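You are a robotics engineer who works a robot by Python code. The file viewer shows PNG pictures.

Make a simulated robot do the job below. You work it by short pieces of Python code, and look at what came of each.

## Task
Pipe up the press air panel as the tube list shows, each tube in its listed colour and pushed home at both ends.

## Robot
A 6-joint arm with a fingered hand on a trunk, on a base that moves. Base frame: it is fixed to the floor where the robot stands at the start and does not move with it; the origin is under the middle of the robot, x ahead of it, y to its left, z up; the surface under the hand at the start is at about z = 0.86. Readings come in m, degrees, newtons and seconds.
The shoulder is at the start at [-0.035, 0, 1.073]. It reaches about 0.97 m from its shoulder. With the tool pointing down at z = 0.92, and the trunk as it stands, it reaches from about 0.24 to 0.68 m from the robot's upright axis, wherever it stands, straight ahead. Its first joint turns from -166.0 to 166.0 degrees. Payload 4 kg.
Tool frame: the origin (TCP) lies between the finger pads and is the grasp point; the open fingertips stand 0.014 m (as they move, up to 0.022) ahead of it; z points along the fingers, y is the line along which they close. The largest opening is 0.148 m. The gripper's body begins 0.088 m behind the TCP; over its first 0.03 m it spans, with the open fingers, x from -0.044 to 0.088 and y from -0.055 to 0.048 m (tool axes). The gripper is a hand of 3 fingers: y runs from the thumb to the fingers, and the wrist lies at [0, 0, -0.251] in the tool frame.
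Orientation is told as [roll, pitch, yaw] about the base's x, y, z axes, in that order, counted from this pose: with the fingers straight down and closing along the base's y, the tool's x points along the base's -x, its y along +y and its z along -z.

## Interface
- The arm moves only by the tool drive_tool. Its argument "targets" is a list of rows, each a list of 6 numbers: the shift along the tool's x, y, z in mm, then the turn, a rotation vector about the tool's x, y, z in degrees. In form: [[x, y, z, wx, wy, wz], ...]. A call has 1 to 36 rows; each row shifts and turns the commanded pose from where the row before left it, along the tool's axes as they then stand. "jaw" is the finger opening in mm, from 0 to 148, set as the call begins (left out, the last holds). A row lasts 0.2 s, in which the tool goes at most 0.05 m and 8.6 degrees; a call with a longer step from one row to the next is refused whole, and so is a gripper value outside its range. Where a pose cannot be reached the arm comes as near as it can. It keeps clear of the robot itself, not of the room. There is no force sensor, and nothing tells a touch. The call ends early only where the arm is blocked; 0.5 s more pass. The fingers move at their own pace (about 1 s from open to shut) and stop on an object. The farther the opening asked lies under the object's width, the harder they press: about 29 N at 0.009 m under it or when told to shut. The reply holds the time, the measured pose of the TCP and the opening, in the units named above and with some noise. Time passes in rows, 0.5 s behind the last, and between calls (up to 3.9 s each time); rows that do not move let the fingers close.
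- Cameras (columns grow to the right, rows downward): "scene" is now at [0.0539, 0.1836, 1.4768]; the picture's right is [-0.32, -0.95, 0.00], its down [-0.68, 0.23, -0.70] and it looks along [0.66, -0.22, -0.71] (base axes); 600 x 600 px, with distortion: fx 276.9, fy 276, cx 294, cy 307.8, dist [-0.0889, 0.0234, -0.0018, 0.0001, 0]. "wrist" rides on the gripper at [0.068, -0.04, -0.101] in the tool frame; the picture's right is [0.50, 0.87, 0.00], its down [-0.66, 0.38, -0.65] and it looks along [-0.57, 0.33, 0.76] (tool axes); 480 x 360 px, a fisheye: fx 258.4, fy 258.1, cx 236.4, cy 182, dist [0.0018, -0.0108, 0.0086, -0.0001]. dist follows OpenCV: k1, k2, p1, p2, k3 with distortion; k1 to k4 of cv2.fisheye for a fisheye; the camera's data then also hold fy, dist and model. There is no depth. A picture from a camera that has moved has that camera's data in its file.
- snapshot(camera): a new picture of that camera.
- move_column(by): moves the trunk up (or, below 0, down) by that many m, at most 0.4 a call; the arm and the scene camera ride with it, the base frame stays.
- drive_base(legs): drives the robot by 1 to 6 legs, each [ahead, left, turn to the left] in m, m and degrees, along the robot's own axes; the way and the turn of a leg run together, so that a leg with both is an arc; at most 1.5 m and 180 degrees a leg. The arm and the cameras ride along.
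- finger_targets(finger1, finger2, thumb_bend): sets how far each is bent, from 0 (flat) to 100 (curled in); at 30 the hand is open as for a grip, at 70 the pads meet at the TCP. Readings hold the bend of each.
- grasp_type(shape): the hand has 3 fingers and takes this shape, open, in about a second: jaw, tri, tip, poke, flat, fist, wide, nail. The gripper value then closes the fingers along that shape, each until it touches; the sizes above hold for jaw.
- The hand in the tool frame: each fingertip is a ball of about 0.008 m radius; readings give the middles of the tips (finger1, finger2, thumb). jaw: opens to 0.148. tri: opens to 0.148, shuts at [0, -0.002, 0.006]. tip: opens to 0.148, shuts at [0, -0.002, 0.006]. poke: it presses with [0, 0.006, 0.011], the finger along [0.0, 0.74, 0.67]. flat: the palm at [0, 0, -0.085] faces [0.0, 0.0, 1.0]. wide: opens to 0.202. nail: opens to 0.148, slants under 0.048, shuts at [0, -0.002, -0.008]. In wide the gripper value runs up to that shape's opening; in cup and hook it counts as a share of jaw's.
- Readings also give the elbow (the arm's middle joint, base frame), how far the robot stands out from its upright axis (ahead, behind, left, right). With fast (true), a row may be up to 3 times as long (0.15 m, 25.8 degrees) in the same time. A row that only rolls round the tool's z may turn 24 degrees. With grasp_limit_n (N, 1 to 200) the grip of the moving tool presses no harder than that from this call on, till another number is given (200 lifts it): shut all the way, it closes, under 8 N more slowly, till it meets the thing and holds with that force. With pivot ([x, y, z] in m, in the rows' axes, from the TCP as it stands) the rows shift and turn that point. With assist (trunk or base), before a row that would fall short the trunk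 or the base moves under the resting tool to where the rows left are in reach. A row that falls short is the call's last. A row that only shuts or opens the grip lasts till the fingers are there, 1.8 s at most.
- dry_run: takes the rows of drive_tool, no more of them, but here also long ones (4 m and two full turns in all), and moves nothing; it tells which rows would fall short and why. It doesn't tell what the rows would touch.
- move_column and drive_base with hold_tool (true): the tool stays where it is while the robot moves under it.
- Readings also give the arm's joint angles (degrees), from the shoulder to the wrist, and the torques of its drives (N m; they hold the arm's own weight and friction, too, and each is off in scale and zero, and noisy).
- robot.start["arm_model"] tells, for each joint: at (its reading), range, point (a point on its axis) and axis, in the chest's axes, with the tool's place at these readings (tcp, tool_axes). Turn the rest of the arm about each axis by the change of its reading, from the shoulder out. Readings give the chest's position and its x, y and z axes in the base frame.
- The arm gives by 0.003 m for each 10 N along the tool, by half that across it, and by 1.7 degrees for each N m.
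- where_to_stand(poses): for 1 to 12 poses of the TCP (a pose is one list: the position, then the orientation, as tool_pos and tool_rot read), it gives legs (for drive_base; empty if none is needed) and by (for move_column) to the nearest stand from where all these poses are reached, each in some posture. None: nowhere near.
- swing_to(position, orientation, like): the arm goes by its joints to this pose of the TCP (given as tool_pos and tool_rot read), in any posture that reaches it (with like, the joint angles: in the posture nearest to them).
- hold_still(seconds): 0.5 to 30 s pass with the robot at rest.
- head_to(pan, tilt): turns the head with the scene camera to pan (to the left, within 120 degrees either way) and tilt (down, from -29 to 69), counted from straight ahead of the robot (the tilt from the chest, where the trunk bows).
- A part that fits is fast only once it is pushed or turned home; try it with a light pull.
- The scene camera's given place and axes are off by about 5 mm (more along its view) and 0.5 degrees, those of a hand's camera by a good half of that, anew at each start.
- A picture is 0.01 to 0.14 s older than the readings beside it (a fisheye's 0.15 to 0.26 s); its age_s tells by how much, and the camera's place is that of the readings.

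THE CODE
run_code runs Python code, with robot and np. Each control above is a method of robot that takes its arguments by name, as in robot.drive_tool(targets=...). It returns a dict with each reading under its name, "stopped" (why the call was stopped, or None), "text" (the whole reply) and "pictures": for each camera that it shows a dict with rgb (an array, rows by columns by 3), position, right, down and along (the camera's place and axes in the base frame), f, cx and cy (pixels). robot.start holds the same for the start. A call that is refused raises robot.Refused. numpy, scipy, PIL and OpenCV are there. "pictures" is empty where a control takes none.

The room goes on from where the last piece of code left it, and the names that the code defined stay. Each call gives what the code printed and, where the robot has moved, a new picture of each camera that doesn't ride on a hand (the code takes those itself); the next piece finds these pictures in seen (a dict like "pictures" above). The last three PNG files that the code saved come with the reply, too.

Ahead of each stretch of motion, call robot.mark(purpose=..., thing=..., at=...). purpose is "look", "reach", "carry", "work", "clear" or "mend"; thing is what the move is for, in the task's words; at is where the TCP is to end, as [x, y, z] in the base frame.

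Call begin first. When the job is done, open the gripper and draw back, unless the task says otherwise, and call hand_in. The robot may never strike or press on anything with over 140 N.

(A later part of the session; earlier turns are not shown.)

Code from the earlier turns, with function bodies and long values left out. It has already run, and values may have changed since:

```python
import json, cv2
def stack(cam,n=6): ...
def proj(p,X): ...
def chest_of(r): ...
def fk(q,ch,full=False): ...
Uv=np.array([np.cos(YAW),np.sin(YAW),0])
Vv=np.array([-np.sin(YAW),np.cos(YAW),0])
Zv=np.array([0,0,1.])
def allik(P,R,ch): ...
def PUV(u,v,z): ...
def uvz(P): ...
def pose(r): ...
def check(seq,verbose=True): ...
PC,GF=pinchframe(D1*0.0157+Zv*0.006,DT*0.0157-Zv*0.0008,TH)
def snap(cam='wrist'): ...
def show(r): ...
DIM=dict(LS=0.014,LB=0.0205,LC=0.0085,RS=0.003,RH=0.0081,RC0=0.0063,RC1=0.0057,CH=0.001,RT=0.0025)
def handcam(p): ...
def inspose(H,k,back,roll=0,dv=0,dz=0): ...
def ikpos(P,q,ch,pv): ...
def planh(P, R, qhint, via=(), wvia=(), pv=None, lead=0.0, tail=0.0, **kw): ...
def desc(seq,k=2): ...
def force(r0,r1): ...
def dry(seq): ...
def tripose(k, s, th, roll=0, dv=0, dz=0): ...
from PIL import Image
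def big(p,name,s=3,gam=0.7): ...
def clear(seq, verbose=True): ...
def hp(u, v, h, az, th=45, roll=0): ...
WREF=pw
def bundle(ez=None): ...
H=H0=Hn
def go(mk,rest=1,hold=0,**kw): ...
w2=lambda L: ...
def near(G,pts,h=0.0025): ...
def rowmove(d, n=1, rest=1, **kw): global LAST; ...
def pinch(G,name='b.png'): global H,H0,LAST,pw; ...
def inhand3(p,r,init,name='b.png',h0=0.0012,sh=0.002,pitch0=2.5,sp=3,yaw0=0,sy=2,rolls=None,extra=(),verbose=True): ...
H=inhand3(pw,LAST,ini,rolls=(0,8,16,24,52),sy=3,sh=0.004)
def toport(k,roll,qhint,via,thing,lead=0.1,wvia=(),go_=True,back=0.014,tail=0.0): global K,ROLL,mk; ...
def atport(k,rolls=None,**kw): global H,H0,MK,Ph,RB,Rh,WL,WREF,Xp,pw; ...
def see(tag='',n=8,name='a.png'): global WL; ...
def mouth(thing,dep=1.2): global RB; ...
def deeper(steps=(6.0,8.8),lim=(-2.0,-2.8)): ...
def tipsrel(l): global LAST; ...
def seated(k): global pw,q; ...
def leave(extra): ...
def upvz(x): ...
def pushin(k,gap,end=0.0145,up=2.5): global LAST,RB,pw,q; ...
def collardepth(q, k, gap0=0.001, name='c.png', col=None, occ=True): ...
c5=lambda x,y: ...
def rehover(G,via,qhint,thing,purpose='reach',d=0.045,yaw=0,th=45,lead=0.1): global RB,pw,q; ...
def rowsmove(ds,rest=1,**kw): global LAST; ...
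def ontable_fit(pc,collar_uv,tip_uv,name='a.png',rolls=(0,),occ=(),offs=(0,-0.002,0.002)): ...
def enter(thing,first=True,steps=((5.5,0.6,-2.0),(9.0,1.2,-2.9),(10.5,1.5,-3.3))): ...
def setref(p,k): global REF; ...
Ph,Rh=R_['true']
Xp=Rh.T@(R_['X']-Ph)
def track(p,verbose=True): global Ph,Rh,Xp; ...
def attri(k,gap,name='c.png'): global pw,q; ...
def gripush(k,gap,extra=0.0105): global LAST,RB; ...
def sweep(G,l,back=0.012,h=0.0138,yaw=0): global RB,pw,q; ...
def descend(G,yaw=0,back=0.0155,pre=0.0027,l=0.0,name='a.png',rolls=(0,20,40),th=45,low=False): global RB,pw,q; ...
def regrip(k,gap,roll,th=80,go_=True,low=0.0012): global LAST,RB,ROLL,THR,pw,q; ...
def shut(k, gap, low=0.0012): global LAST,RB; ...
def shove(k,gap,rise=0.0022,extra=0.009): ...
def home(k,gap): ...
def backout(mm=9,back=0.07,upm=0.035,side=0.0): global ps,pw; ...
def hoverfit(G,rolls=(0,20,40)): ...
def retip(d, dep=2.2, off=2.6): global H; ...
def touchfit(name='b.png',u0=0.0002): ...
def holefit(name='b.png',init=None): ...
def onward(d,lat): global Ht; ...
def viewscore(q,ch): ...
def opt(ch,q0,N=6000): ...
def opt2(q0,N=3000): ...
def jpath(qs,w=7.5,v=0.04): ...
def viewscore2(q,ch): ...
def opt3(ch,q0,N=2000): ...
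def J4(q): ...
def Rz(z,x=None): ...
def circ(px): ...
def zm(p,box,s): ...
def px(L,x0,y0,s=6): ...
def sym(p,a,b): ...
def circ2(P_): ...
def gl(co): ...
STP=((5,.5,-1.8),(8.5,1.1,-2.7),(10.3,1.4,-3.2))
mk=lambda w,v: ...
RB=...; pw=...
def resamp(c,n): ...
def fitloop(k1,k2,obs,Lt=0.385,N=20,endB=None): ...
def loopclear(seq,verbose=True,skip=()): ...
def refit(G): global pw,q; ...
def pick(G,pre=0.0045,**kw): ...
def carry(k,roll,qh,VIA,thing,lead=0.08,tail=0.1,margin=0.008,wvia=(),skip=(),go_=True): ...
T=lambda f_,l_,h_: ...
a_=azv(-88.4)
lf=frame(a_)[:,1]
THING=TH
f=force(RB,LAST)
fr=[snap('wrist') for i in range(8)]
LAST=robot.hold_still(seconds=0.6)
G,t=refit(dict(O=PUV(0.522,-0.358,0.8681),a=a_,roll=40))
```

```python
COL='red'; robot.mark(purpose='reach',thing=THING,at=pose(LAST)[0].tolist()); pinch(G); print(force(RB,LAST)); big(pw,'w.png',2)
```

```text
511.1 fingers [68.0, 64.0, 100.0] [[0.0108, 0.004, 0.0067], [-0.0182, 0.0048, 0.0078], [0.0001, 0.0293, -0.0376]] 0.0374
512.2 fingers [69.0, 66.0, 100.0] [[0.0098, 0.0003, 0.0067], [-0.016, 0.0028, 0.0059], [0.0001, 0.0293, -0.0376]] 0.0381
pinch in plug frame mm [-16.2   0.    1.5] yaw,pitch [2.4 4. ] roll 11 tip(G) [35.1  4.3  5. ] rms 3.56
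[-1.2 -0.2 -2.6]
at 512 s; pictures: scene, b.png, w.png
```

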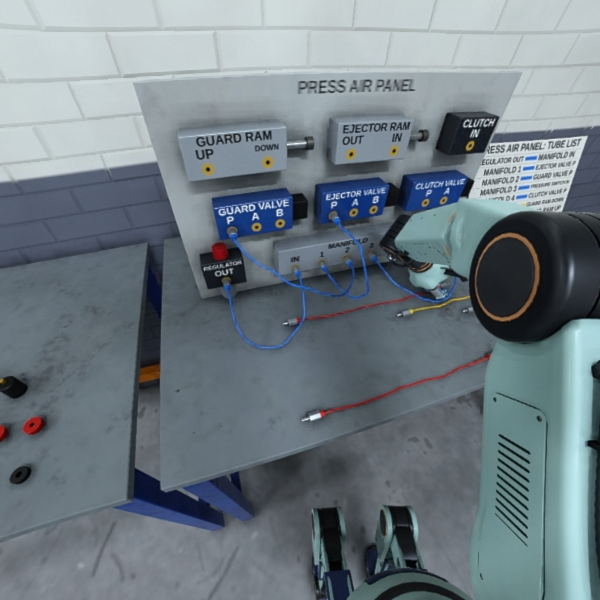

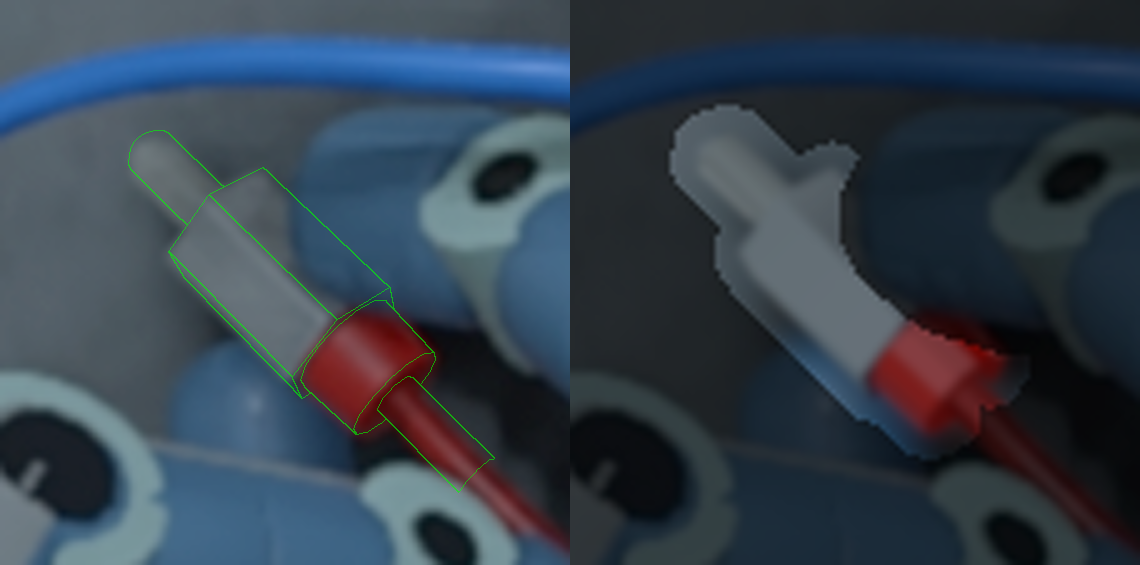

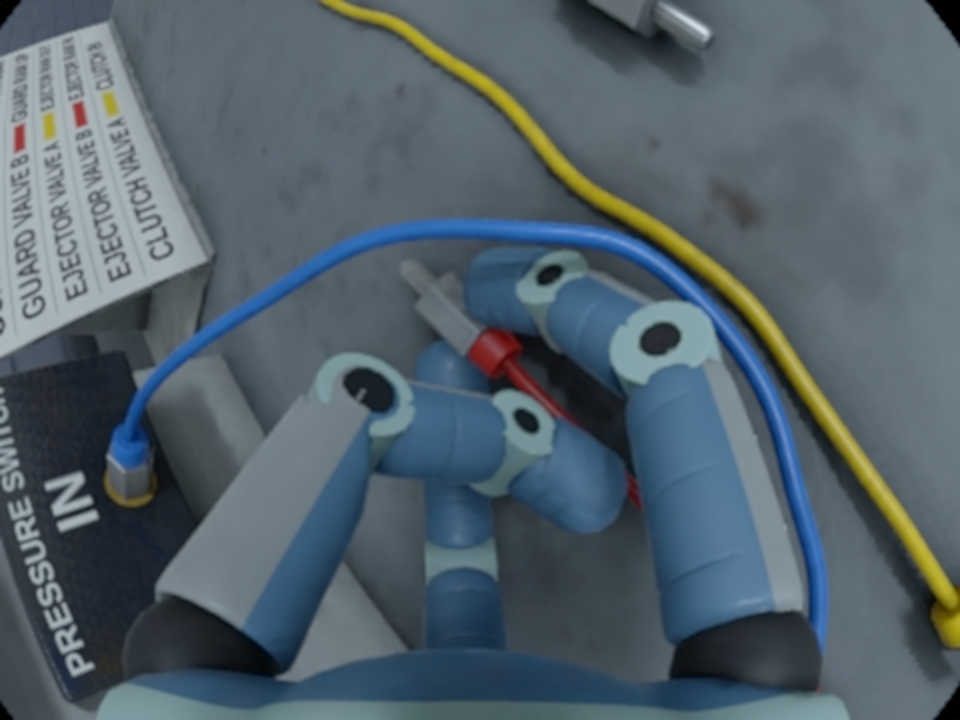

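```python
ch=chest_of(LAST)
for w_ in ((0.522,-0.305,0.045,-86,45),(0.51,-0.32,0.15,-80,52),(0.47,-0.37,0.33,-60,65),(0.43,-0.36,0.49,-20,72),(0.41,-0.15,0.50,30,72),(0.39,0.05,0.49,60,72),(0.39,0.24,0.46,70,70),(0.39,0.24,0.46,50,70),(0.42,0.20,0.36,50,62),(0.48,0.10,0.26,20,52),(0.48,0.10,0.26,0,52)):
    print(w_,allik(*hp(*w_),ch))
for ro in (-25,-10,0,15,25): print(ro,allik(*inspose(H,'GB',0.014,ro),ch),allik(*tripose('GB',0.038,80,ro),ch))
```

```text
(0.522, -0.305, 0.045, -86, 45) [array([ -2.,  23.,  87., -55.,  56., -77.]), array([ -2.,  23.,  87., 125., -56., 103.])]
(0.51, -0.32, 0.15, -80, 52) [array([ -1.,  13.,  88., -59.,  56., -85.]), array([ -1.,  13.,  88., 121., -56.,  95.])]
(0.47, -0.37, 0.33, -60, 65) [array([  11.,   -5.,   92.,  -55.,   34., -113.]), array([ 11.,  -5.,  92., 125., -34.,  67.])]
(0.43, -0.36, 0.49, -20, 72) [array([ 46.,  -8.,  76.,  62.,  50., 125.]), array([  46.,   -8.,   76., -118.,  -50.,  -55.])]
(0.41, -0.15, 0.5, 30, 72) [array([ 45.,  -9.,  76.,  81.,  93., 104.]), array([ 45.,  -9.,  76., -99., -93., -76.])]
(0.39, 0.05, 0.49, 60, 72) [array([ 16., -15.,  81.,  76.,  96., 101.]), array([  16.,  -15.,   81., -104.,  -96.,  -79.])]
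(0.39, 0.24, 0.46, 70, 70) [array([-27., -16.,  87.,  58.,  66., 109.]), array([ -27.,  -16.,   87., -122.,  -66.,  -71.])]
(0.39, 0.24, 0.46, 50, 70) [array([-42., -25.,  96.,  33.,  40., 136.]), array([ -42.,  -25.,   96., -147.,  -40.,  -44.])]
(0.42, 0.2, 0.36, 50, 62) [array([-29., -22., 104.,  45.,  44., 118.]), array([ -29.,  -22.,  104., -135.,  -44.,  -62.])]
(0.48, 0.1, 0.26, 20, 52) [array([-27., -19., 111.,  11.,  25., 159.]), array([ -27.,  -19.,  111., -169.,  -25.,  -21.])]
(0.48, 0.1, 0.26, 0, 52) [array([ -41.,  -17.,  112.,  -46.,   33., -131.]), array([-41., -17., 112., 134., -33.,  49.])]
-25 [array([ -39.,    3.,   96.,  -58.,   50., -137.]), array([-39.,   3.,  96., 122., -50.,  43.])] [array([-30.,  -2., 126.,  28., -41., 129.]), array([ -30.,   -2.,  126., -152.,   41.,  -51.])]
-10 [array([ -33.,    0.,   96.,  -39.,   40., -146.]), array([-33.,   0.,  96., 141., -40.,  34.])] [array([-28.,  -3., 126.,  22., -38., 148.]), array([ -28.,   -3.,  126., -158.,   38.,  -32.])]
0 [array([ -28.,   -1.,   96.,  -23.,   35., -155.]), array([-28.,  -1.,  96., 157., -35.,  25.])] [array([-27.,  -3., 126.,  18., -36., 162.]), array([ -27.,   -3.,  126., -162.,   36.,  -18.])]
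15 [array([ -20.,   -2.,   98.,    9.,   32., -177.]), array([ -20.,   -2.,   98., -171.,  -32.,    3.])] [array([ -25.,   -3.,  126.,   10.,  -36., -177.]), array([ -25.,   -3.,  126., -170.,   36.,    3.])]
25 [array([-15.,  -2.,  99.,  31.,  33., 168.]), array([ -15.,   -2.,   99., -149.,  -33.,  -12.])] [array([ -24.,   -3.,  127.,    5.,  -36., -163.]), array([ -24.,   -3.,  127., -175.,   36.,   17.])]
at 512 s; pictures: none, as the robot has not moved
```

```python
P,R=hp(0.385,0.235,0.465,68,70); qh=[-27,-16,87,58,64,109]
VIA=[PUV(0.523,-0.325,0.905),PUV(0.512,-0.325,1.01),PUV(0.47,-0.36,1.19),PUV(0.42,-0.33,1.35),PUV(0.40,-0.10,1.365),PUV(0.395,0.12,1.355)]
WV=[[122,-52,96],[108,-15,98],[80,45,108],[75,85,104]]
mk=lambda w,v: planh(P,R,np.array(qh,float),via=VIA,wvia=WV,lead=0.03,w=w,v=v); seq=mk(7.5,0.04); desc(seq); check(seq); clear(seq); loopclear(seq); print(dry(seq))
```

```text
[ 0.523 -0.338  0.873] az -88 el 0 roll 1
[ 0.52  -0.324  0.939] az -84 el 2 roll 2
[ 0.511 -0.325  1.017] az -81 el 5 roll 5
[ 0.495 -0.342  1.092] az -82 el 10 roll 10
[ 0.476 -0.359  1.166] az -79 el 17 roll 17
[ 0.458 -0.355  1.242] az -71 el 26 roll 21
[ 0.438 -0.343  1.317] az -63 el 36 roll 20
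[ 0.415 -0.323  1.352] az -47 el 43 roll 12
[ 0.405 -0.271  1.359] az -27 el 42 roll 4
[ 0.402 -0.196  1.363] az -10 el 38 roll -1
[ 0.401 -0.125  1.365] az 6 el 34 roll -3
[ 0.399 -0.069  1.365] az 20 el 31 roll -4
[ 0.397 -0.016  1.363] az 34 el 28 roll -3
[0.396 0.047 1.36 ] az 48 el 28 roll -1
[0.395 0.126 1.354] az 61 el 27 roll 0
[0.392 0.203 1.339] az 68 el 25 roll 0
[0.39  0.241 1.327] az 68 el 25 roll 0
[0.39  0.241 1.327] az 68 el 25 roll 0
rows 33 ok True ikerr 0.0 qend [-27. -18.  87.  57.  65. 111.] min [-27. -32.  84.  57. -53.  96.] max [ 39.  28. 104. 124.  85. 111.] step [ 9.  5.  3.  8. 11.  5.] zmin 0.863 umax 0.5745
panel clearance mm 48.2 (1, 't1')
loop EP-M1 39 mm (1, 'body', [0.512, -0.06, 1.069])
loop M3-PS -6 mm (0, 'f1', [0.483, -0.314, 0.879])
True
at 512 s; pictures: scene
```

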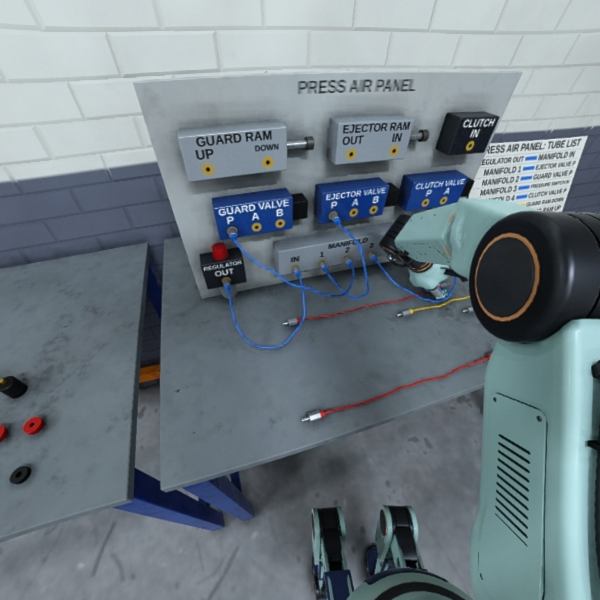

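```python
P1,R1=hp(0.425,-0.325,0.485,-42,80); print(allik(P1,R1,ch))
VIA=[PUV(0.526,-0.308,0.902),PUV(0.515,-0.312,1.0),PUV(0.475,-0.345,1.19)]
mk=lambda w,v: planh(P1,R1,np.array([20,-10,85,95,10,100.]),via=VIA,wvia=[[122,-50,97]],lead=0.12,w=w,v=v*0.85); seq=mk(7.5,0.04); desc(seq); ok=check(seq); clear(seq); loopclear(seq[1:]); print(dry(seq))
```

```text
[array([  22.,  -20.,   93.,   -9.,   16., -166.]), array([ 22., -20.,  93., 171., -16.,  14.])]
[ 0.524 -0.336  0.869] az -88 el 0 roll 1
[ 0.524 -0.308  0.915] az -84 el 1 roll 2
[ 0.517 -0.311  0.982] az -81 el 3 roll 4
[ 0.507 -0.319  1.047] az -80 el 6 roll 8
[ 0.493 -0.335  1.11 ] az -82 el 10 roll 13
[ 0.478 -0.345  1.173] az -80 el 19 roll 18
[ 0.468 -0.343  1.22 ] az -74 el 30 roll 20
[ 0.456 -0.34   1.266] az -62 el 40 roll 16
[ 0.438 -0.334  1.321] az -45 el 39 roll 6
[ 0.428 -0.331  1.348] az -42 el 35 roll 0
[ 0.428 -0.331  1.348] az -42 el 35 roll 0
rows 19 ok False ikerr 0.0 qend [ 22. -20.  93.  -9.  16. 194.] min [ -2. -20.  84.  -9. -53.  97.] max [ 23.  28. 108. 124.  16. 194.] step [ 6.  4.  6. 24. 12. 19.] zmin 0.8593 umax 0.576
panel clearance mm 49.2 (2, 't1')
loop EP-M1 28 mm (1, 'body', [0.506, -0.059, 1.068])
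loop M3-PS 9 mm (0, 'f1', [0.481, -0.308, 0.878])
DRY: would fall short: row 17, 18, 19 (row 17: the arm can't take that pose from this posture; short by 0.014 m and 3.0 degrees; another posture of the arm reaches the last pose; with assist the robot looks for a place from which the rows are in reach)
fingertips at the last pose, as now bent (base frame
False
at 512 s; pictures: scene
```

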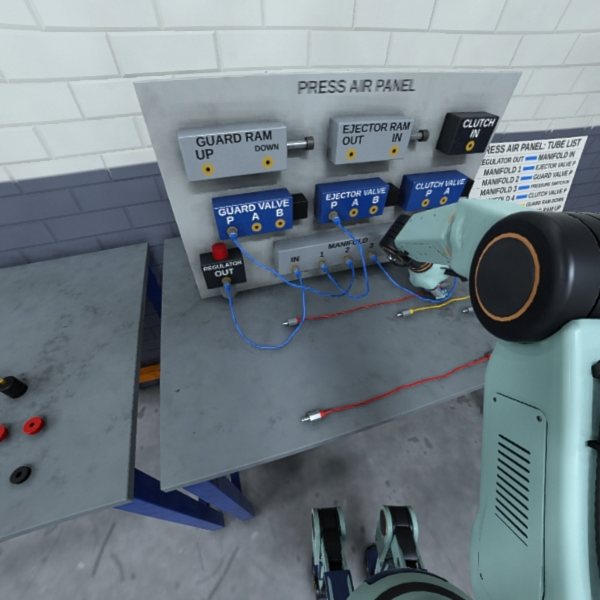

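```python
q1=ikpos(PUV(0.415,-0.31,1.355),np.array([30,-12,85,85,35,106.]),ch,PC); P1,R1=fk(q1,ch)
mk=lambda w,v: planh(P1,R1,q1,via=VIA,wvia=[[120,-45,97]],lead=0.12,w=w,v=v*0.85); seq=mk(7.5,0.04); desc(seq); ok=check(seq); clear(seq); m=loopclear(seq[1:])
if ok and dry(seq):
    robot.mark(purpose='carry',thing=THING,at=inspose(H,'GB',0.014,-10)[0].tolist()); go(mk,rest=1); show(LAST); pw=stack('wrist',3); big(pw,'w.png',2); ps=stack('scene',4); big(ps,'s.png',2)
```

```text
[ 0.524 -0.336  0.869] az -88 el 0 roll 1
[ 0.524 -0.308  0.916] az -85 el 1 roll 3
[ 0.517 -0.311  0.982] az -81 el 3 roll 5
[ 0.507 -0.32   1.048] az -79 el 7 roll 9
[ 0.493 -0.336  1.112] az -79 el 11 roll 14
[ 0.478 -0.345  1.176] az -76 el 18 roll 19
[ 0.463 -0.341  1.236] az -66 el 27 roll 20
[ 0.444 -0.332  1.286] az -53 el 36 roll 17
[ 0.425 -0.318  1.333] az -36 el 41 roll 8
[ 0.415 -0.31   1.355] az -26 el 40 roll 3
[ 0.415 -0.31   1.355] az -26 el 40 roll 3
rows 19 ok True ikerr 0.0 qend [ 41. -22.  99.  85.  35. 106.] min [ -2. -22.  84.  85. -53.  97.] max [ 41.  28. 105. 124.  35. 106.] step [ 7.  4.  3.  5. 12.  2.] zmin 0.8593 umax 0.576
panel clearance mm 49.0 (2, 't1')
loop EP-M1 28 mm (1, 'body', [0.506, -0.059, 1.068])
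loop M3-PS 9 mm (0, 'f1', [0.481, -0.308, 0.878])
DRY: would fall short: row 19 (row 19: the arm would meet the robot's body; short by 0.005 m and 2.0 degrees; the last pose is in reach with the trunk moved by 0.05 m; with assist the robot looks for a place from which the rows are in reach)
fingertips at the last pose, as now bent (base frame): [[0.487,
at 512 s; pictures: scene
```

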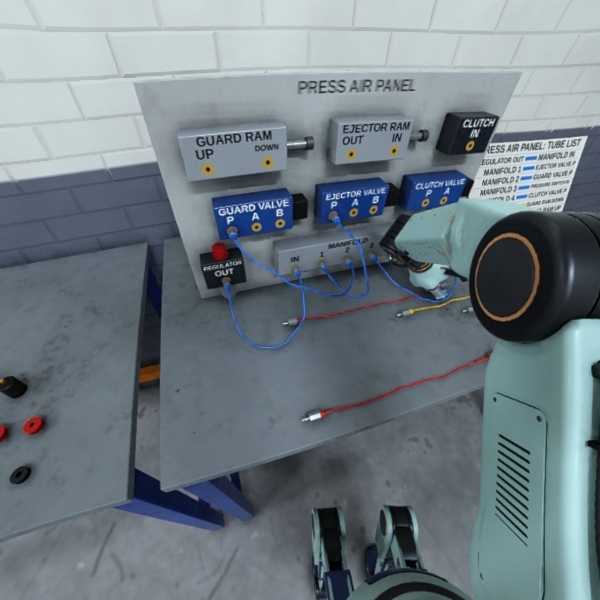

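```python
q1=ikpos(PUV(0.44,-0.32,1.35),np.array([30,-12,85,88,25,104.]),ch,PC); P1,R1=fk(q1,ch)
mk=lambda w,v: planh(P1,R1,q1,via=VIA,wvia=[[120,-45,97]],lead=0.12,w=w,v=v*0.85); seq=mk(7.5,0.04); desc(seq,4); ok=check(seq); clear(seq); m=loopclear(seq[1:])
if ok and dry(seq):
    robot.mark(purpose='carry',thing=THING,at=inspose(H,'GB',0.014,-10)[0].tolist()); go(mk,rest=1); show(LAST); pw=stack('wrist',3); big(pw,'w.png',2); ps=stack('scene',4); big(ps,'s.png',2)
```

```text
[ 0.524 -0.336  0.869] az -88 el 0 roll 1
[ 0.518 -0.311  0.977] az -81 el 3 roll 5
[ 0.494 -0.333  1.102] az -78 el 11 roll 13
[ 0.468 -0.343  1.225] az -68 el 25 roll 20
[ 0.445 -0.327  1.327] az -41 el 41 roll 10
[ 0.44 -0.32  1.35] az -31 el 42 roll 5
rows 19 ok True ikerr 0.0 qend [ 35. -20.  99.  88.  25. 104.] min [ -2. -20.  84.  88. -53.  97.] max [ 35.  28. 104. 124.  25. 106.] step [ 5.  4.  3.  5. 10.  2.] zmin 0.8591 umax 0.576
panel clearance mm 48.6 (2, 't1')
loop EP-M1 27 mm (1, 'body', [0.506, -0.059, 1.068])
loop M3-PS 8 mm (0, 'f1', [0.481, -0.308, 0.878])
t 516.5 err mm [ 0.5  0.5 -0.6] deg 0.24 q [34.9, -19.5, 0.0, 98.3, 87.3, 25.1, 104.7]
516.5 fingers [69.0, 66.0, 100.0] [[0.0115, 0.0012, 0.0057], [-0.0148, 0.0046, 0.0058], [0.0001, 0.0293, -0.0376]] 0.0387
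at 517 s; pictures: scene, w.png, s.png
```

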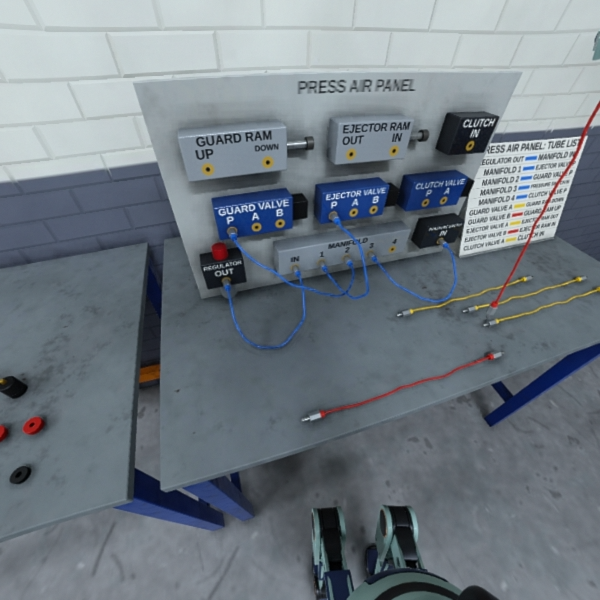

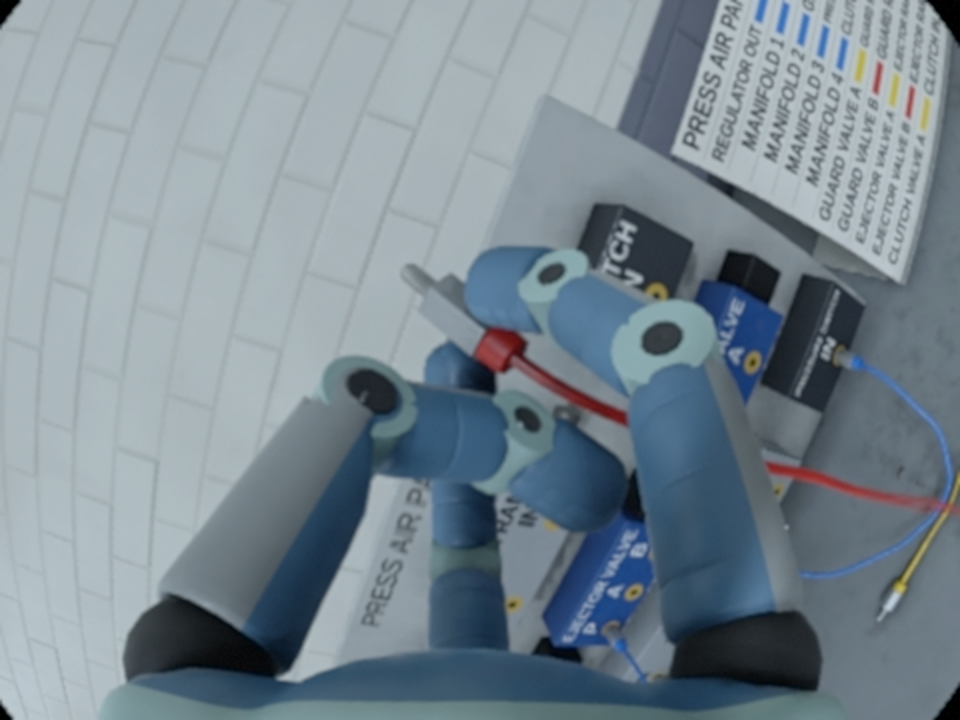

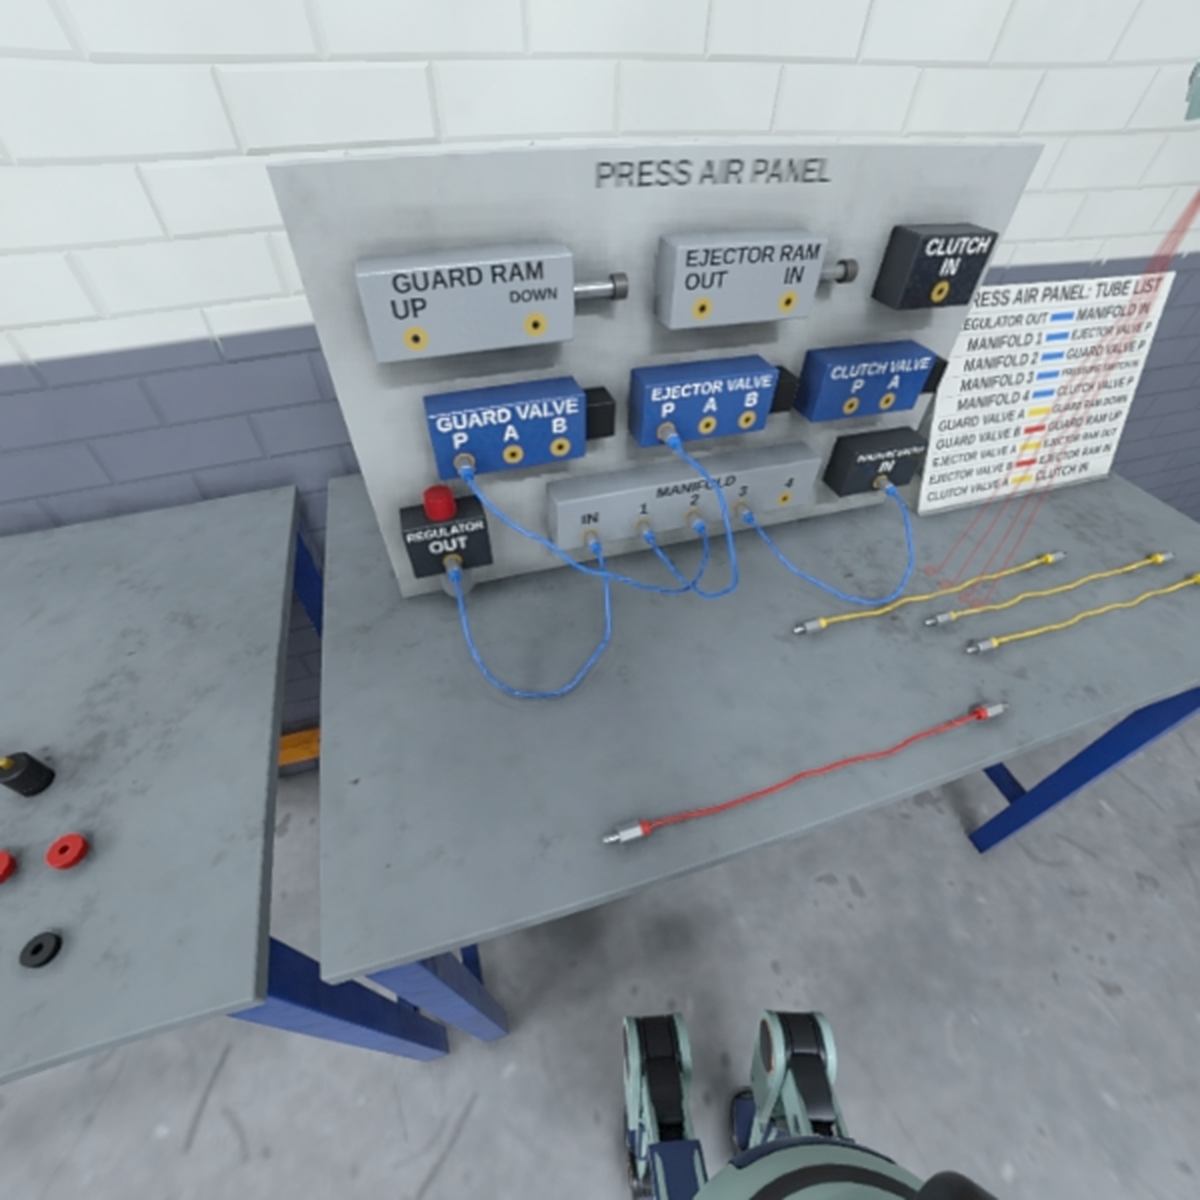

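```python
P,R=hp(0.385,0.24,0.385,66,64); qh=allik(P,R,ch)[0]; print(qh)
VIA=[PUV(0.415,-0.10,1.36),PUV(0.395,0.12,1.35),PUV(0.385,0.235,1.315)]
mk=lambda w,v: planh(P,R,qh,via=VIA,wvia=[[76,82,105]],lead=0.0,w=w,v=v*0.85,ramp=3); seq=mk(7.5,0.04); desc(seq,3); ok=check(seq); clear(seq)
if ok and dry(seq):
    go(mk,rest=1); show(LAST); pw=stack('wrist',3); big(pw,'w.png',2); ps=stack('scene',4); big(ps,'s.png',2)
```

```text
[-30. -19.  99.  53.  57. 108.]
[ 0.44  -0.314  1.35 ] az -30 el 41 roll 5
[ 0.43  -0.236  1.356] az -11 el 39 roll 3
[ 0.419 -0.136  1.36 ] az 11 el 34 roll 0
[ 0.409 -0.036  1.359] az 31 el 29 roll -1
[0.4   0.064 1.354] az 48 el 28 roll 0
[0.391 0.163 1.344] az 64 el 27 roll 1
[0.387 0.241 1.296] az 70 el 23 roll 0
[0.39  0.245 1.246] az 66 el 19 roll 0
[0.39  0.245 1.246] az 66 el 19 roll 0
rows 22 ok True ikerr 0.0 qend [-30. -19.  99.  53.  58. 108.] min [-30. -24.  86.  53.  25. 105.] max [ 41. -16.  99.  87.  82. 108.] step [7. 1. 4. 4. 9. 1.] zmin 1.2366 umax 0.4552
panel clearance mm 171.0 (17, 'cam')
t 526.6 err mm [ 0.1 -1.4 -1.3] deg 0.27 q [-29.5, -19.4, 0.0, 98.8, 52.9, 57.9, 107.3]
526.6 fingers [69.0, 66.0, 100.0] [[0.0115, 0.0012, 0.0057], [-0.0148, 0.0046, 0.0058], [0.0001, 0.0293, -0.0376]] 0.0387
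at 528 s; pictures: scene, w.png, s.png
```

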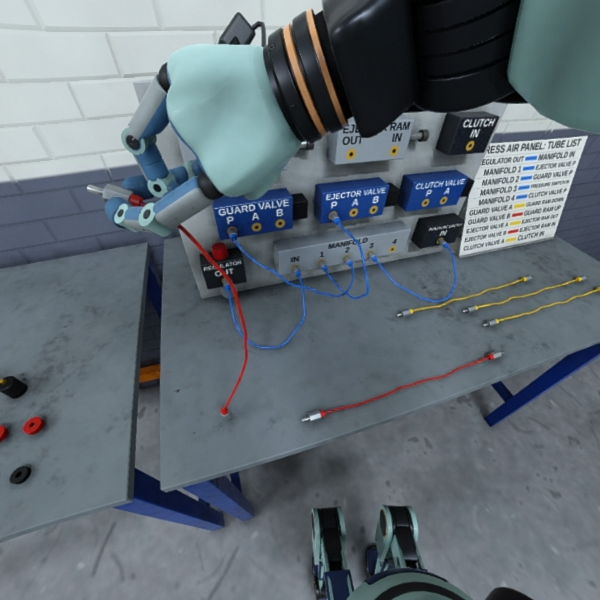

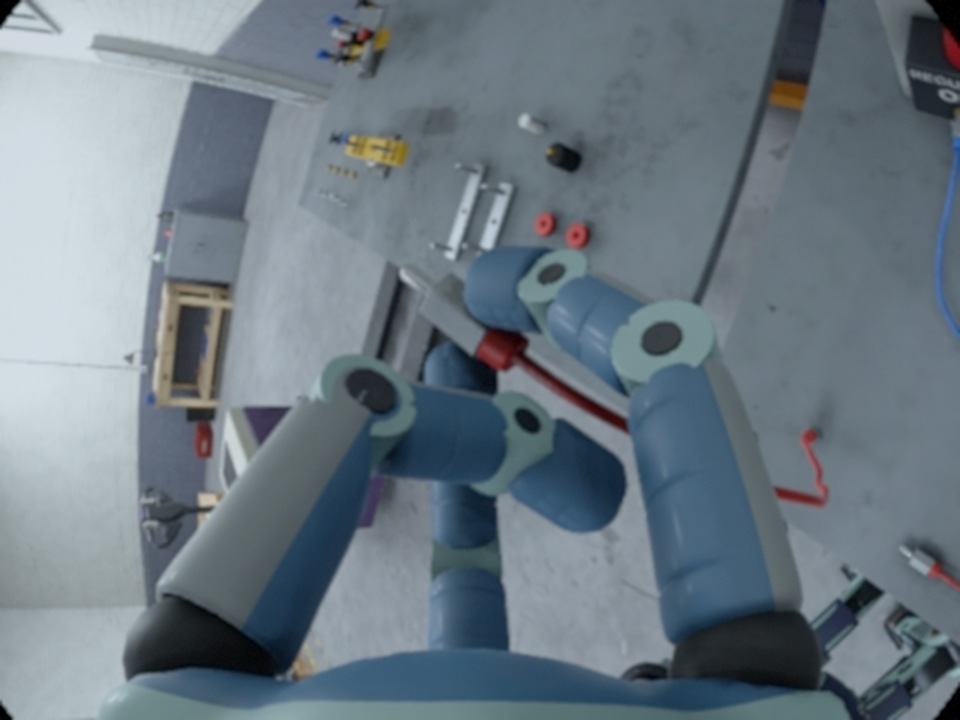

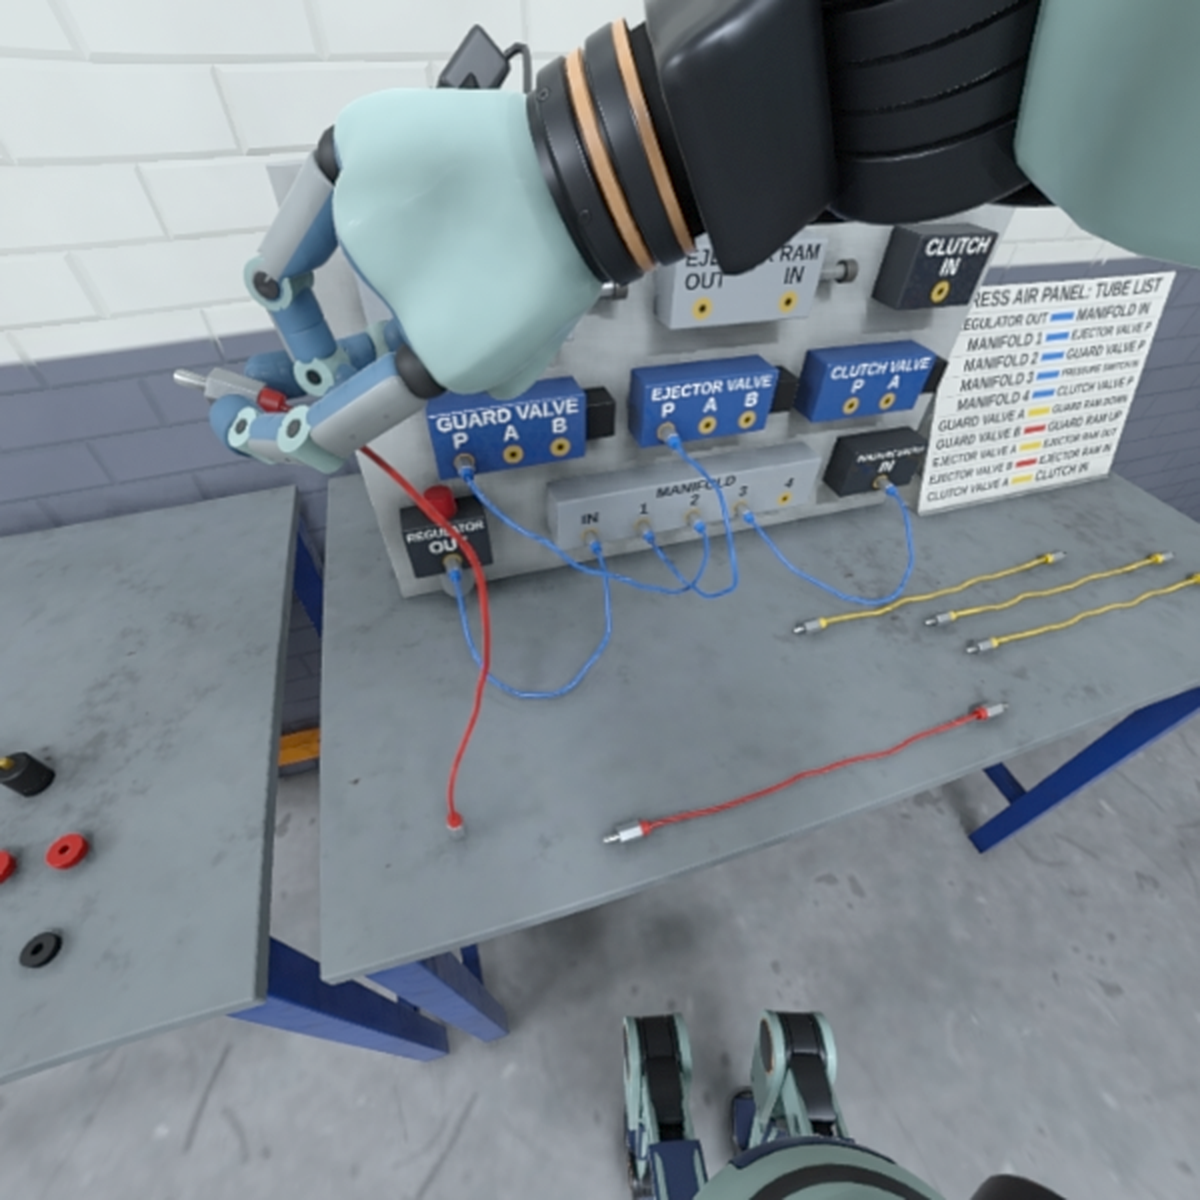

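```python
H=inhand3(stack('wrist',8),LAST,H,rolls=(H['roll']-12,H['roll'],H['roll']+12))
VIA=[PUV(0.44,0.165,1.19),PUV(0.505,0.08,1.115),PUV(0.545,0.056,1.072)]; qh=allik(*inspose(H,'GB',0.014,-10),ch); print(qh); qh=[x for x in qh if x[4]<0][0]
carry('GB',-10,qh,VIA,THING,lead=0.0,tail=0.08,go_=False); print(dry(mk(7.5,0.04)))
```

```text
pinch in plug frame mm [-16.7  -0.    1.8] yaw,pitch [8.2 6.6] roll 1 tip(G) [33.9  6.   5.5] rms 7.83
[array([ -35.,    3.,   92.,  -43.,   48., -138.]), array([-35.,   3.,  92., 137., -48.,  42.])]
[array([ -35.,    2.,   92.,  -43.,   48., -138.]), array([-35.,   2.,  92., 137., -48.,  42.])]
[0.392 0.24  1.243] az 65 el 20 roll 0
[0.409 0.212 1.225] az 54 el 25 roll -1
[0.431 0.178 1.2  ] az 41 el 29 roll -1
[0.457 0.139 1.17 ] az 27 el 28 roll -2
[0.484 0.102 1.139] az 15 el 23 roll -3
[0.51  0.076 1.109] az 5 el 14 roll -6
[0.535 0.06  1.08 ] az -3 el 3 roll -9
[0.565 0.053 1.063] az -9 el -5 roll -11
[0.572 0.053 1.061] az -9 el -5 roll -11
rows 16 ok True ikerr 0.0 qend [-35.   2.  92. 137. -48.  42.] min [-36. -28.  92.  53. -48.  41.] max [-26.   2. 125. 137.  58. 107.] step [2. 5. 7. 9. 9. 8.] zmin 1.0481 umax 0.5817
panel clearance mm 39.4 (15, 'f21')
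loop M2-GP 25 mm (15, 'f2', [0.54, 0.126, 1.046])
loops 0.025
True
at 530 s; pictures: scene, b.png
```

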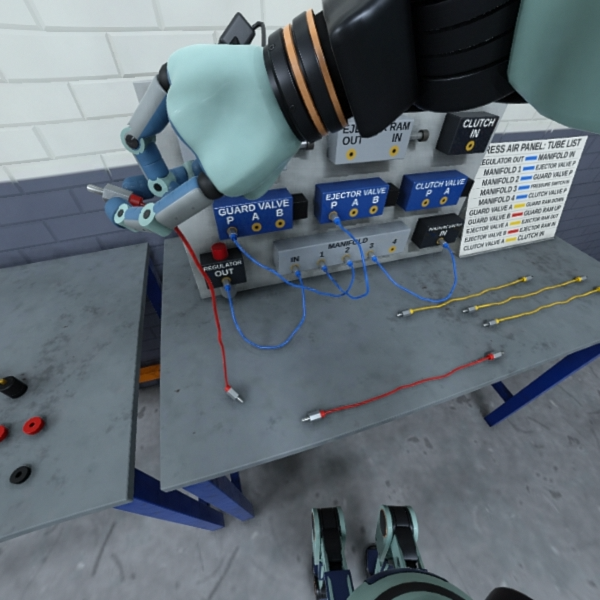

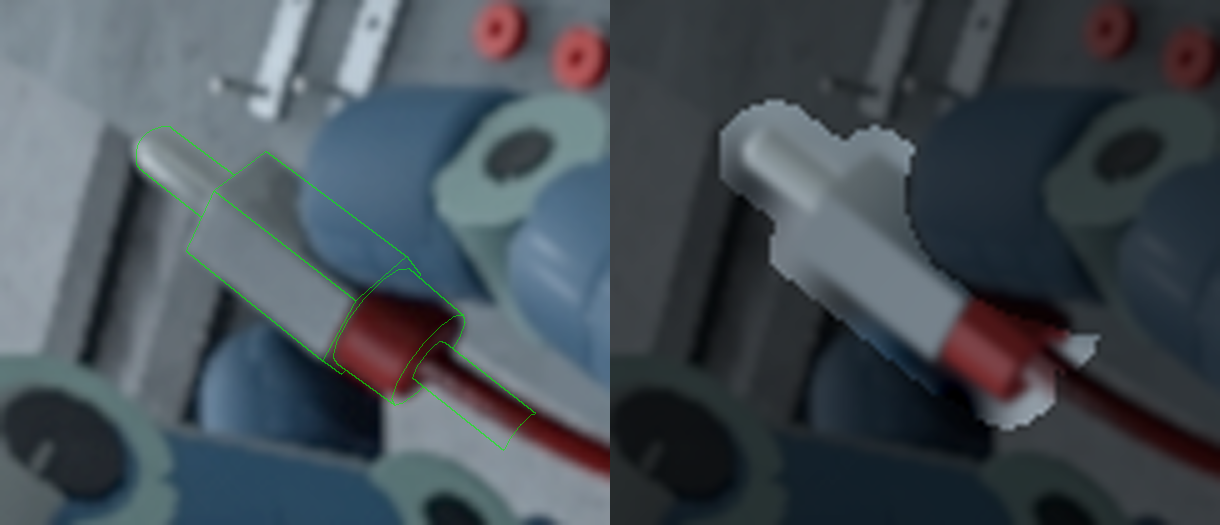

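```python
e=toport('GB',-10,qh,VIA,THING,lead=0.0,tail=0.08)
```

```text
t 533.5 err mm [ 0.5 -0.4 -0.3] deg 0.4 q [-35.1, 2.6, 0.0, 92.0, 137.3, -47.8, 41.9]
533.5 fingers [69.0, 66.0, 100.0] [[0.0115, 0.0012, 0.0057], [-0.0134, 0.005, 0.0059], [0.0001, 0.0293, -0.0376]] 0.0387
pinch in plug frame mm [-16.8   0.1   1. ] yaw,pitch [6.6 8.2] roll 1 tip(G) [33.9  4.3  7. ] rms 3.76
  GB [-0.1  0.9] q 0.037 r 9.71 True
rings ['GB'] cam shift uvz mm [-0.4 -0.1 -0.3] res px [0.01 0.  ]
tip-port uvz mm [-15.4  -3.7   1.9] yaw,pitch [-1.8  2. ]
patches ['GB', 'GAl', 'GBl', 't0', 't1', 't2', 't3', 't4', 't5']
at 534 s; pictures: scene, b.png, w.png
```

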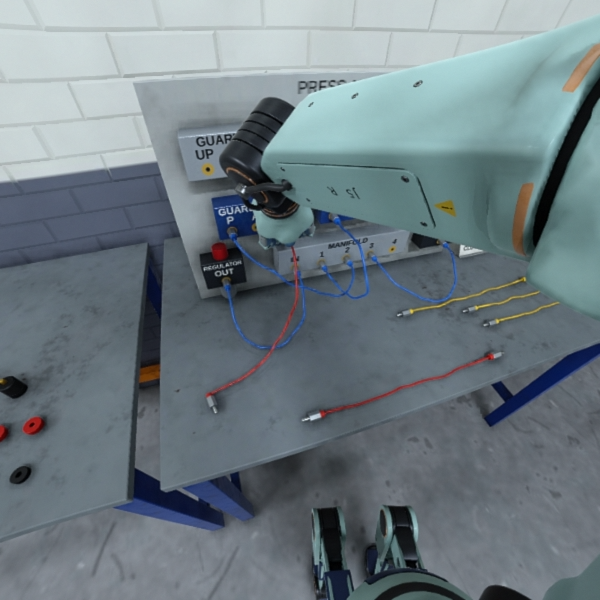

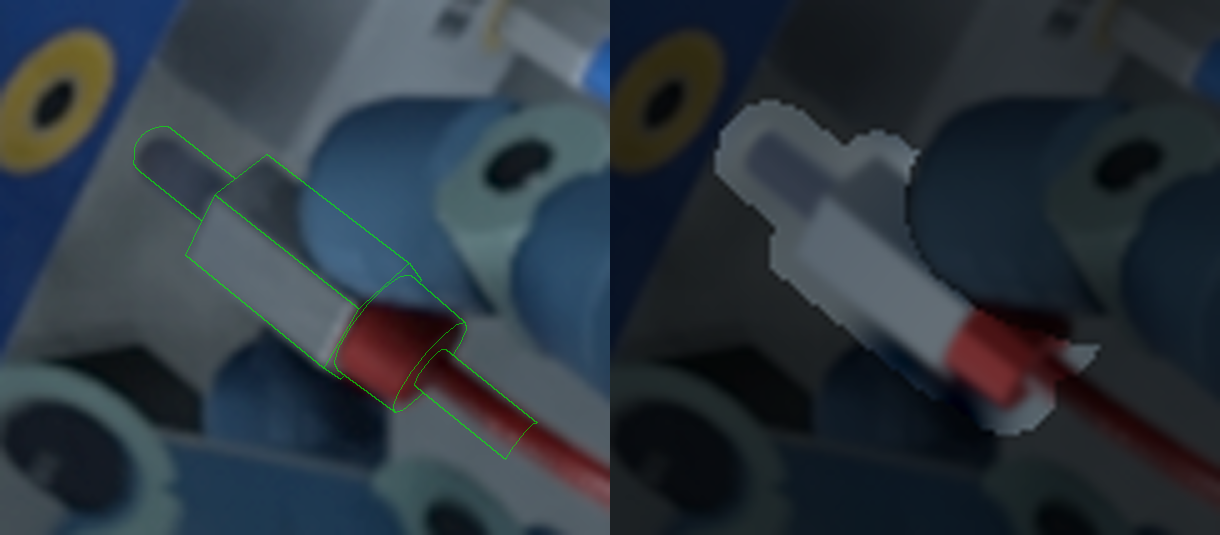

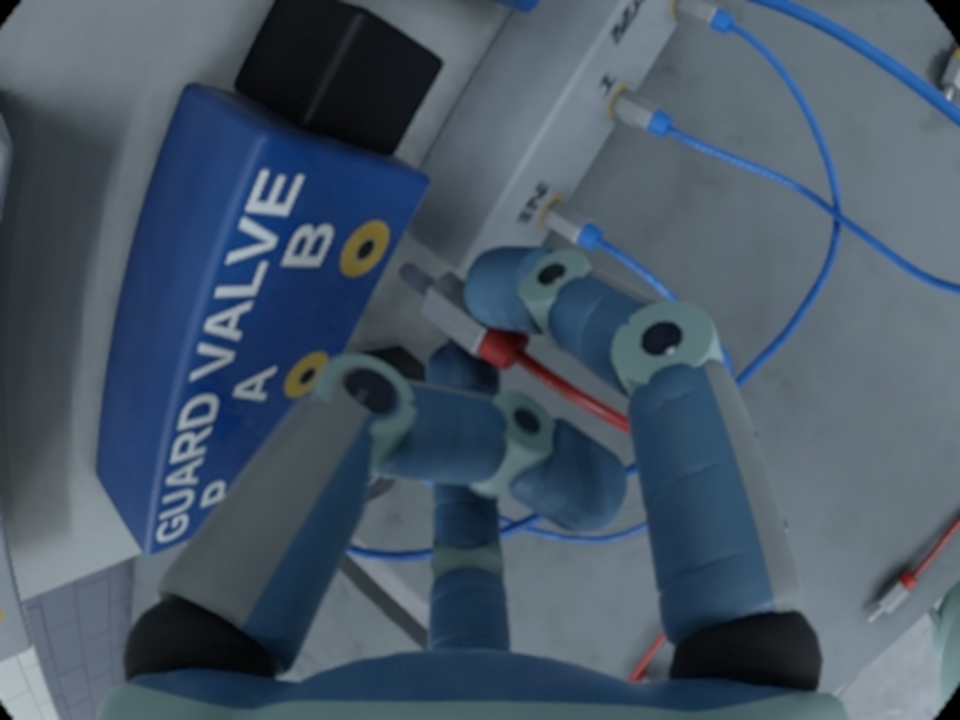

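```python
dep=enter('red plug into GUARD VALVE B',steps=STP); print(dep)
```

```text
t 535.7 err mm [-3.6 -0.8  0.3] deg 0.27 q [-34.0, 5.4, 0.0, 87.1, 141.7, -49.1, 35.6]
mouth hand [-0.1 -0.2  0.4] collar shift fwd,side [-1.2 -0.4] cc 0.991 depth -1.3 F [2.6 0.2 0.8]
HALT at mouth
None
at 536 s; pictures: scene, a.png
```

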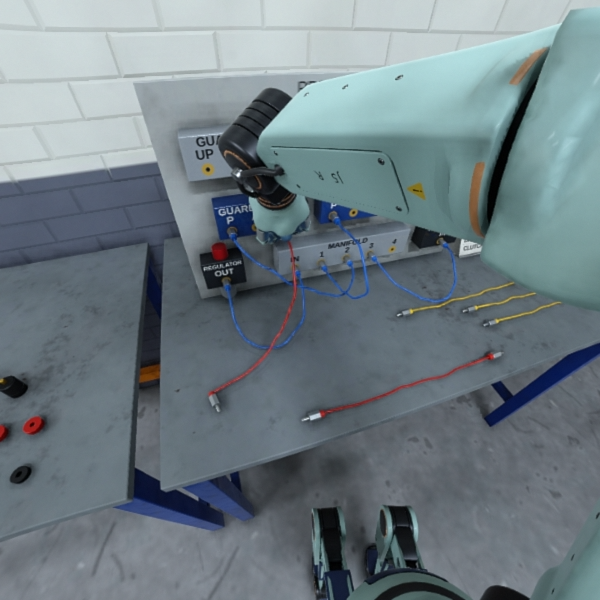

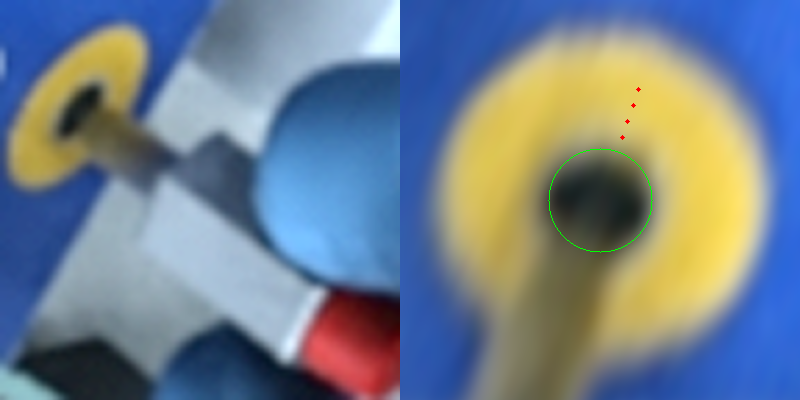

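```python
Ht=touchfit()
```

```text
pinch [-18.1  -0.6   2.1] yaw,pitch in hand [ 6.4 11.4] rms 4.79
tip-port uvz mm [-0.   0.6 -0. ] yaw,pitch [0.5 3.3]
at 536 s; pictures: b.png
```

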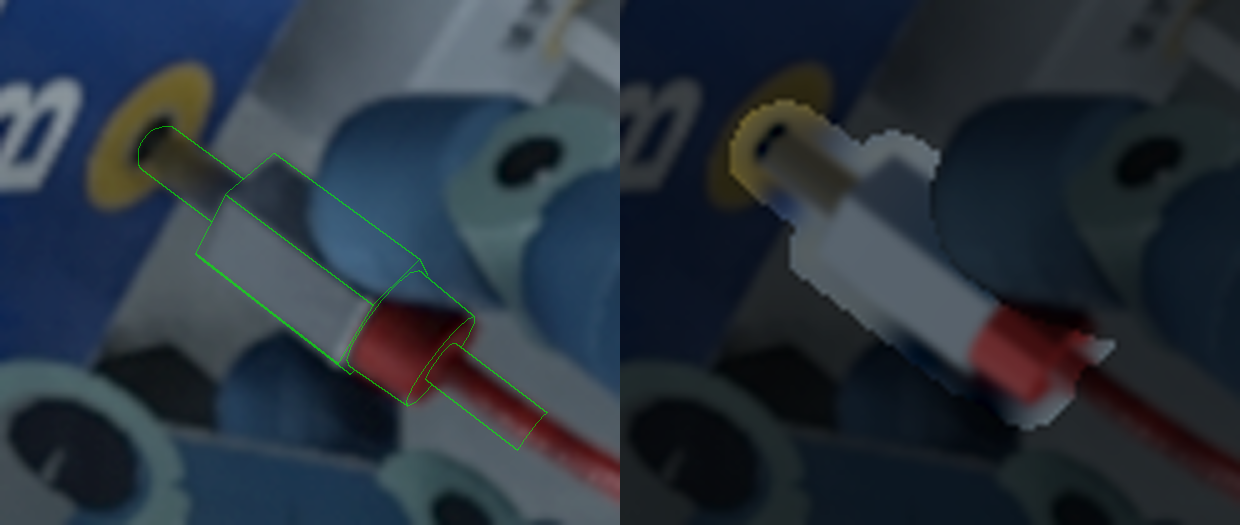

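```python
WL=stack('wrist',16)
def zz(p,box,s=12):
    x0,y0,x1,y1=box; I=p['rgb'][y0:y1,x0:x1].astype(float); I=(255*np.clip(I/np.percentile(I,99),0,1)**0.8).astype(np.uint8); return cv2.resize(I,None,fx=s,fy=s,interpolation=cv2.INTER_CUBIC)
bx=(185,115,245,175); A_=zz(WL,bx); B_=zz(WREF,bx); hq=handcam(WL)
for I in (A_,B_):
    for t_ in (0,0.014): 
        c_p=(proj(hq,H0['O']+H0['a']*t_)[0]-bx[:2]+0.5)*12; cv2.circle(I,tuple(c_p.astype(int)),4,(0,255,0),-1)
Image.fromarray(np.concatenate([A_,B_],1)).save('a.png'); print(DIM, uvz(Rh@(hq['position']-Xp)))
```

```text
{'LS': 0.0141, 'LB': 0.0196, 'LC': 0.0076, 'RS': 0.0029, 'RH': 0.00785, 'RC0': 0.0062, 'RC1': 0.0058, 'CH': 0.001, 'RT': 0.0025} [-0.0683 -0.043   0.1226]
at 536 s; pictures: a.png
```

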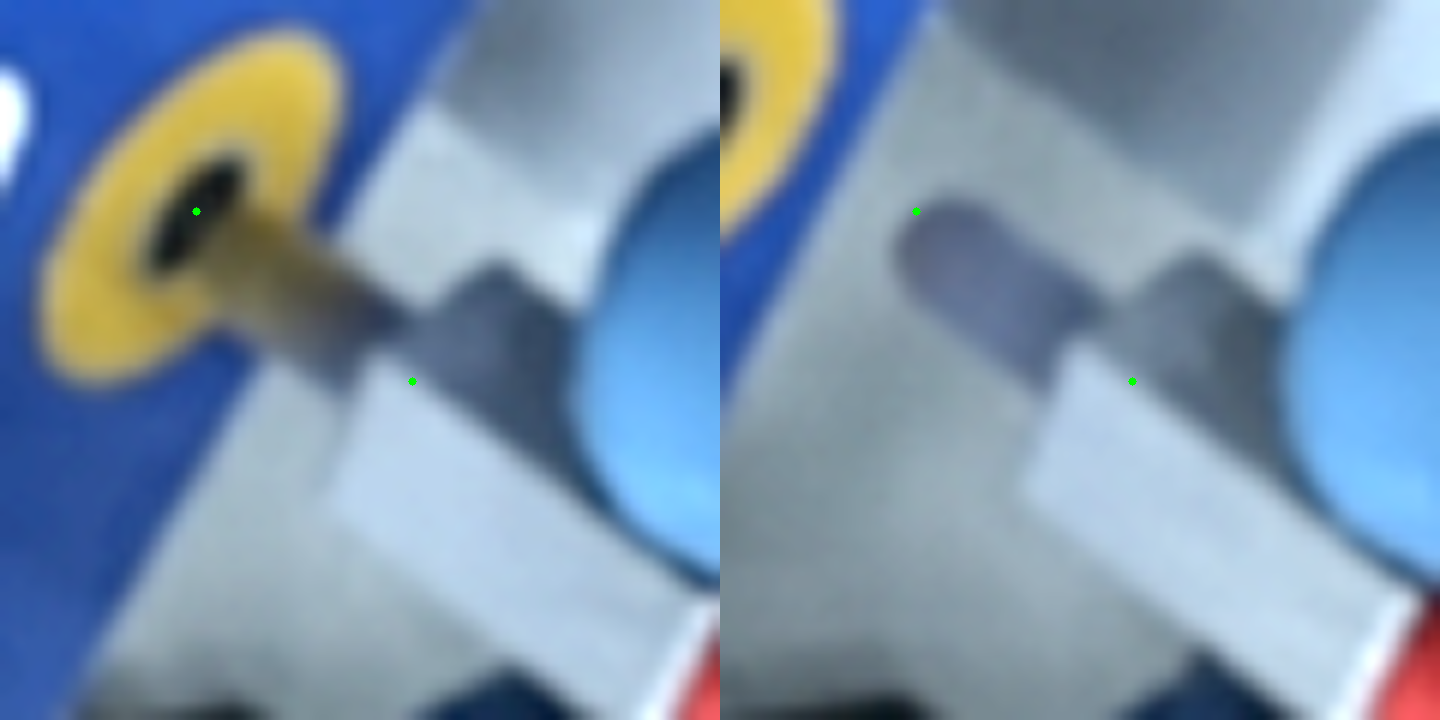

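```python
lat=(-Vv*0.33+Zv*0.94)*0.003
rowsmove([-Uv*0.004,lat,Uv*0.002,Uv*0.0015],rest=1); r_=see('retry'); Image.fromarray(zz(WL,bx)).save('b.png')
```

```text
retry hand [ 1.  -1.2  3. ] collar shift fwd,side [-0.9 -0.3] cc 0.992 depth 0.0 F [-0.7  0.5  0.7]
at 537 s; pictures: scene, a.png, b.png
```

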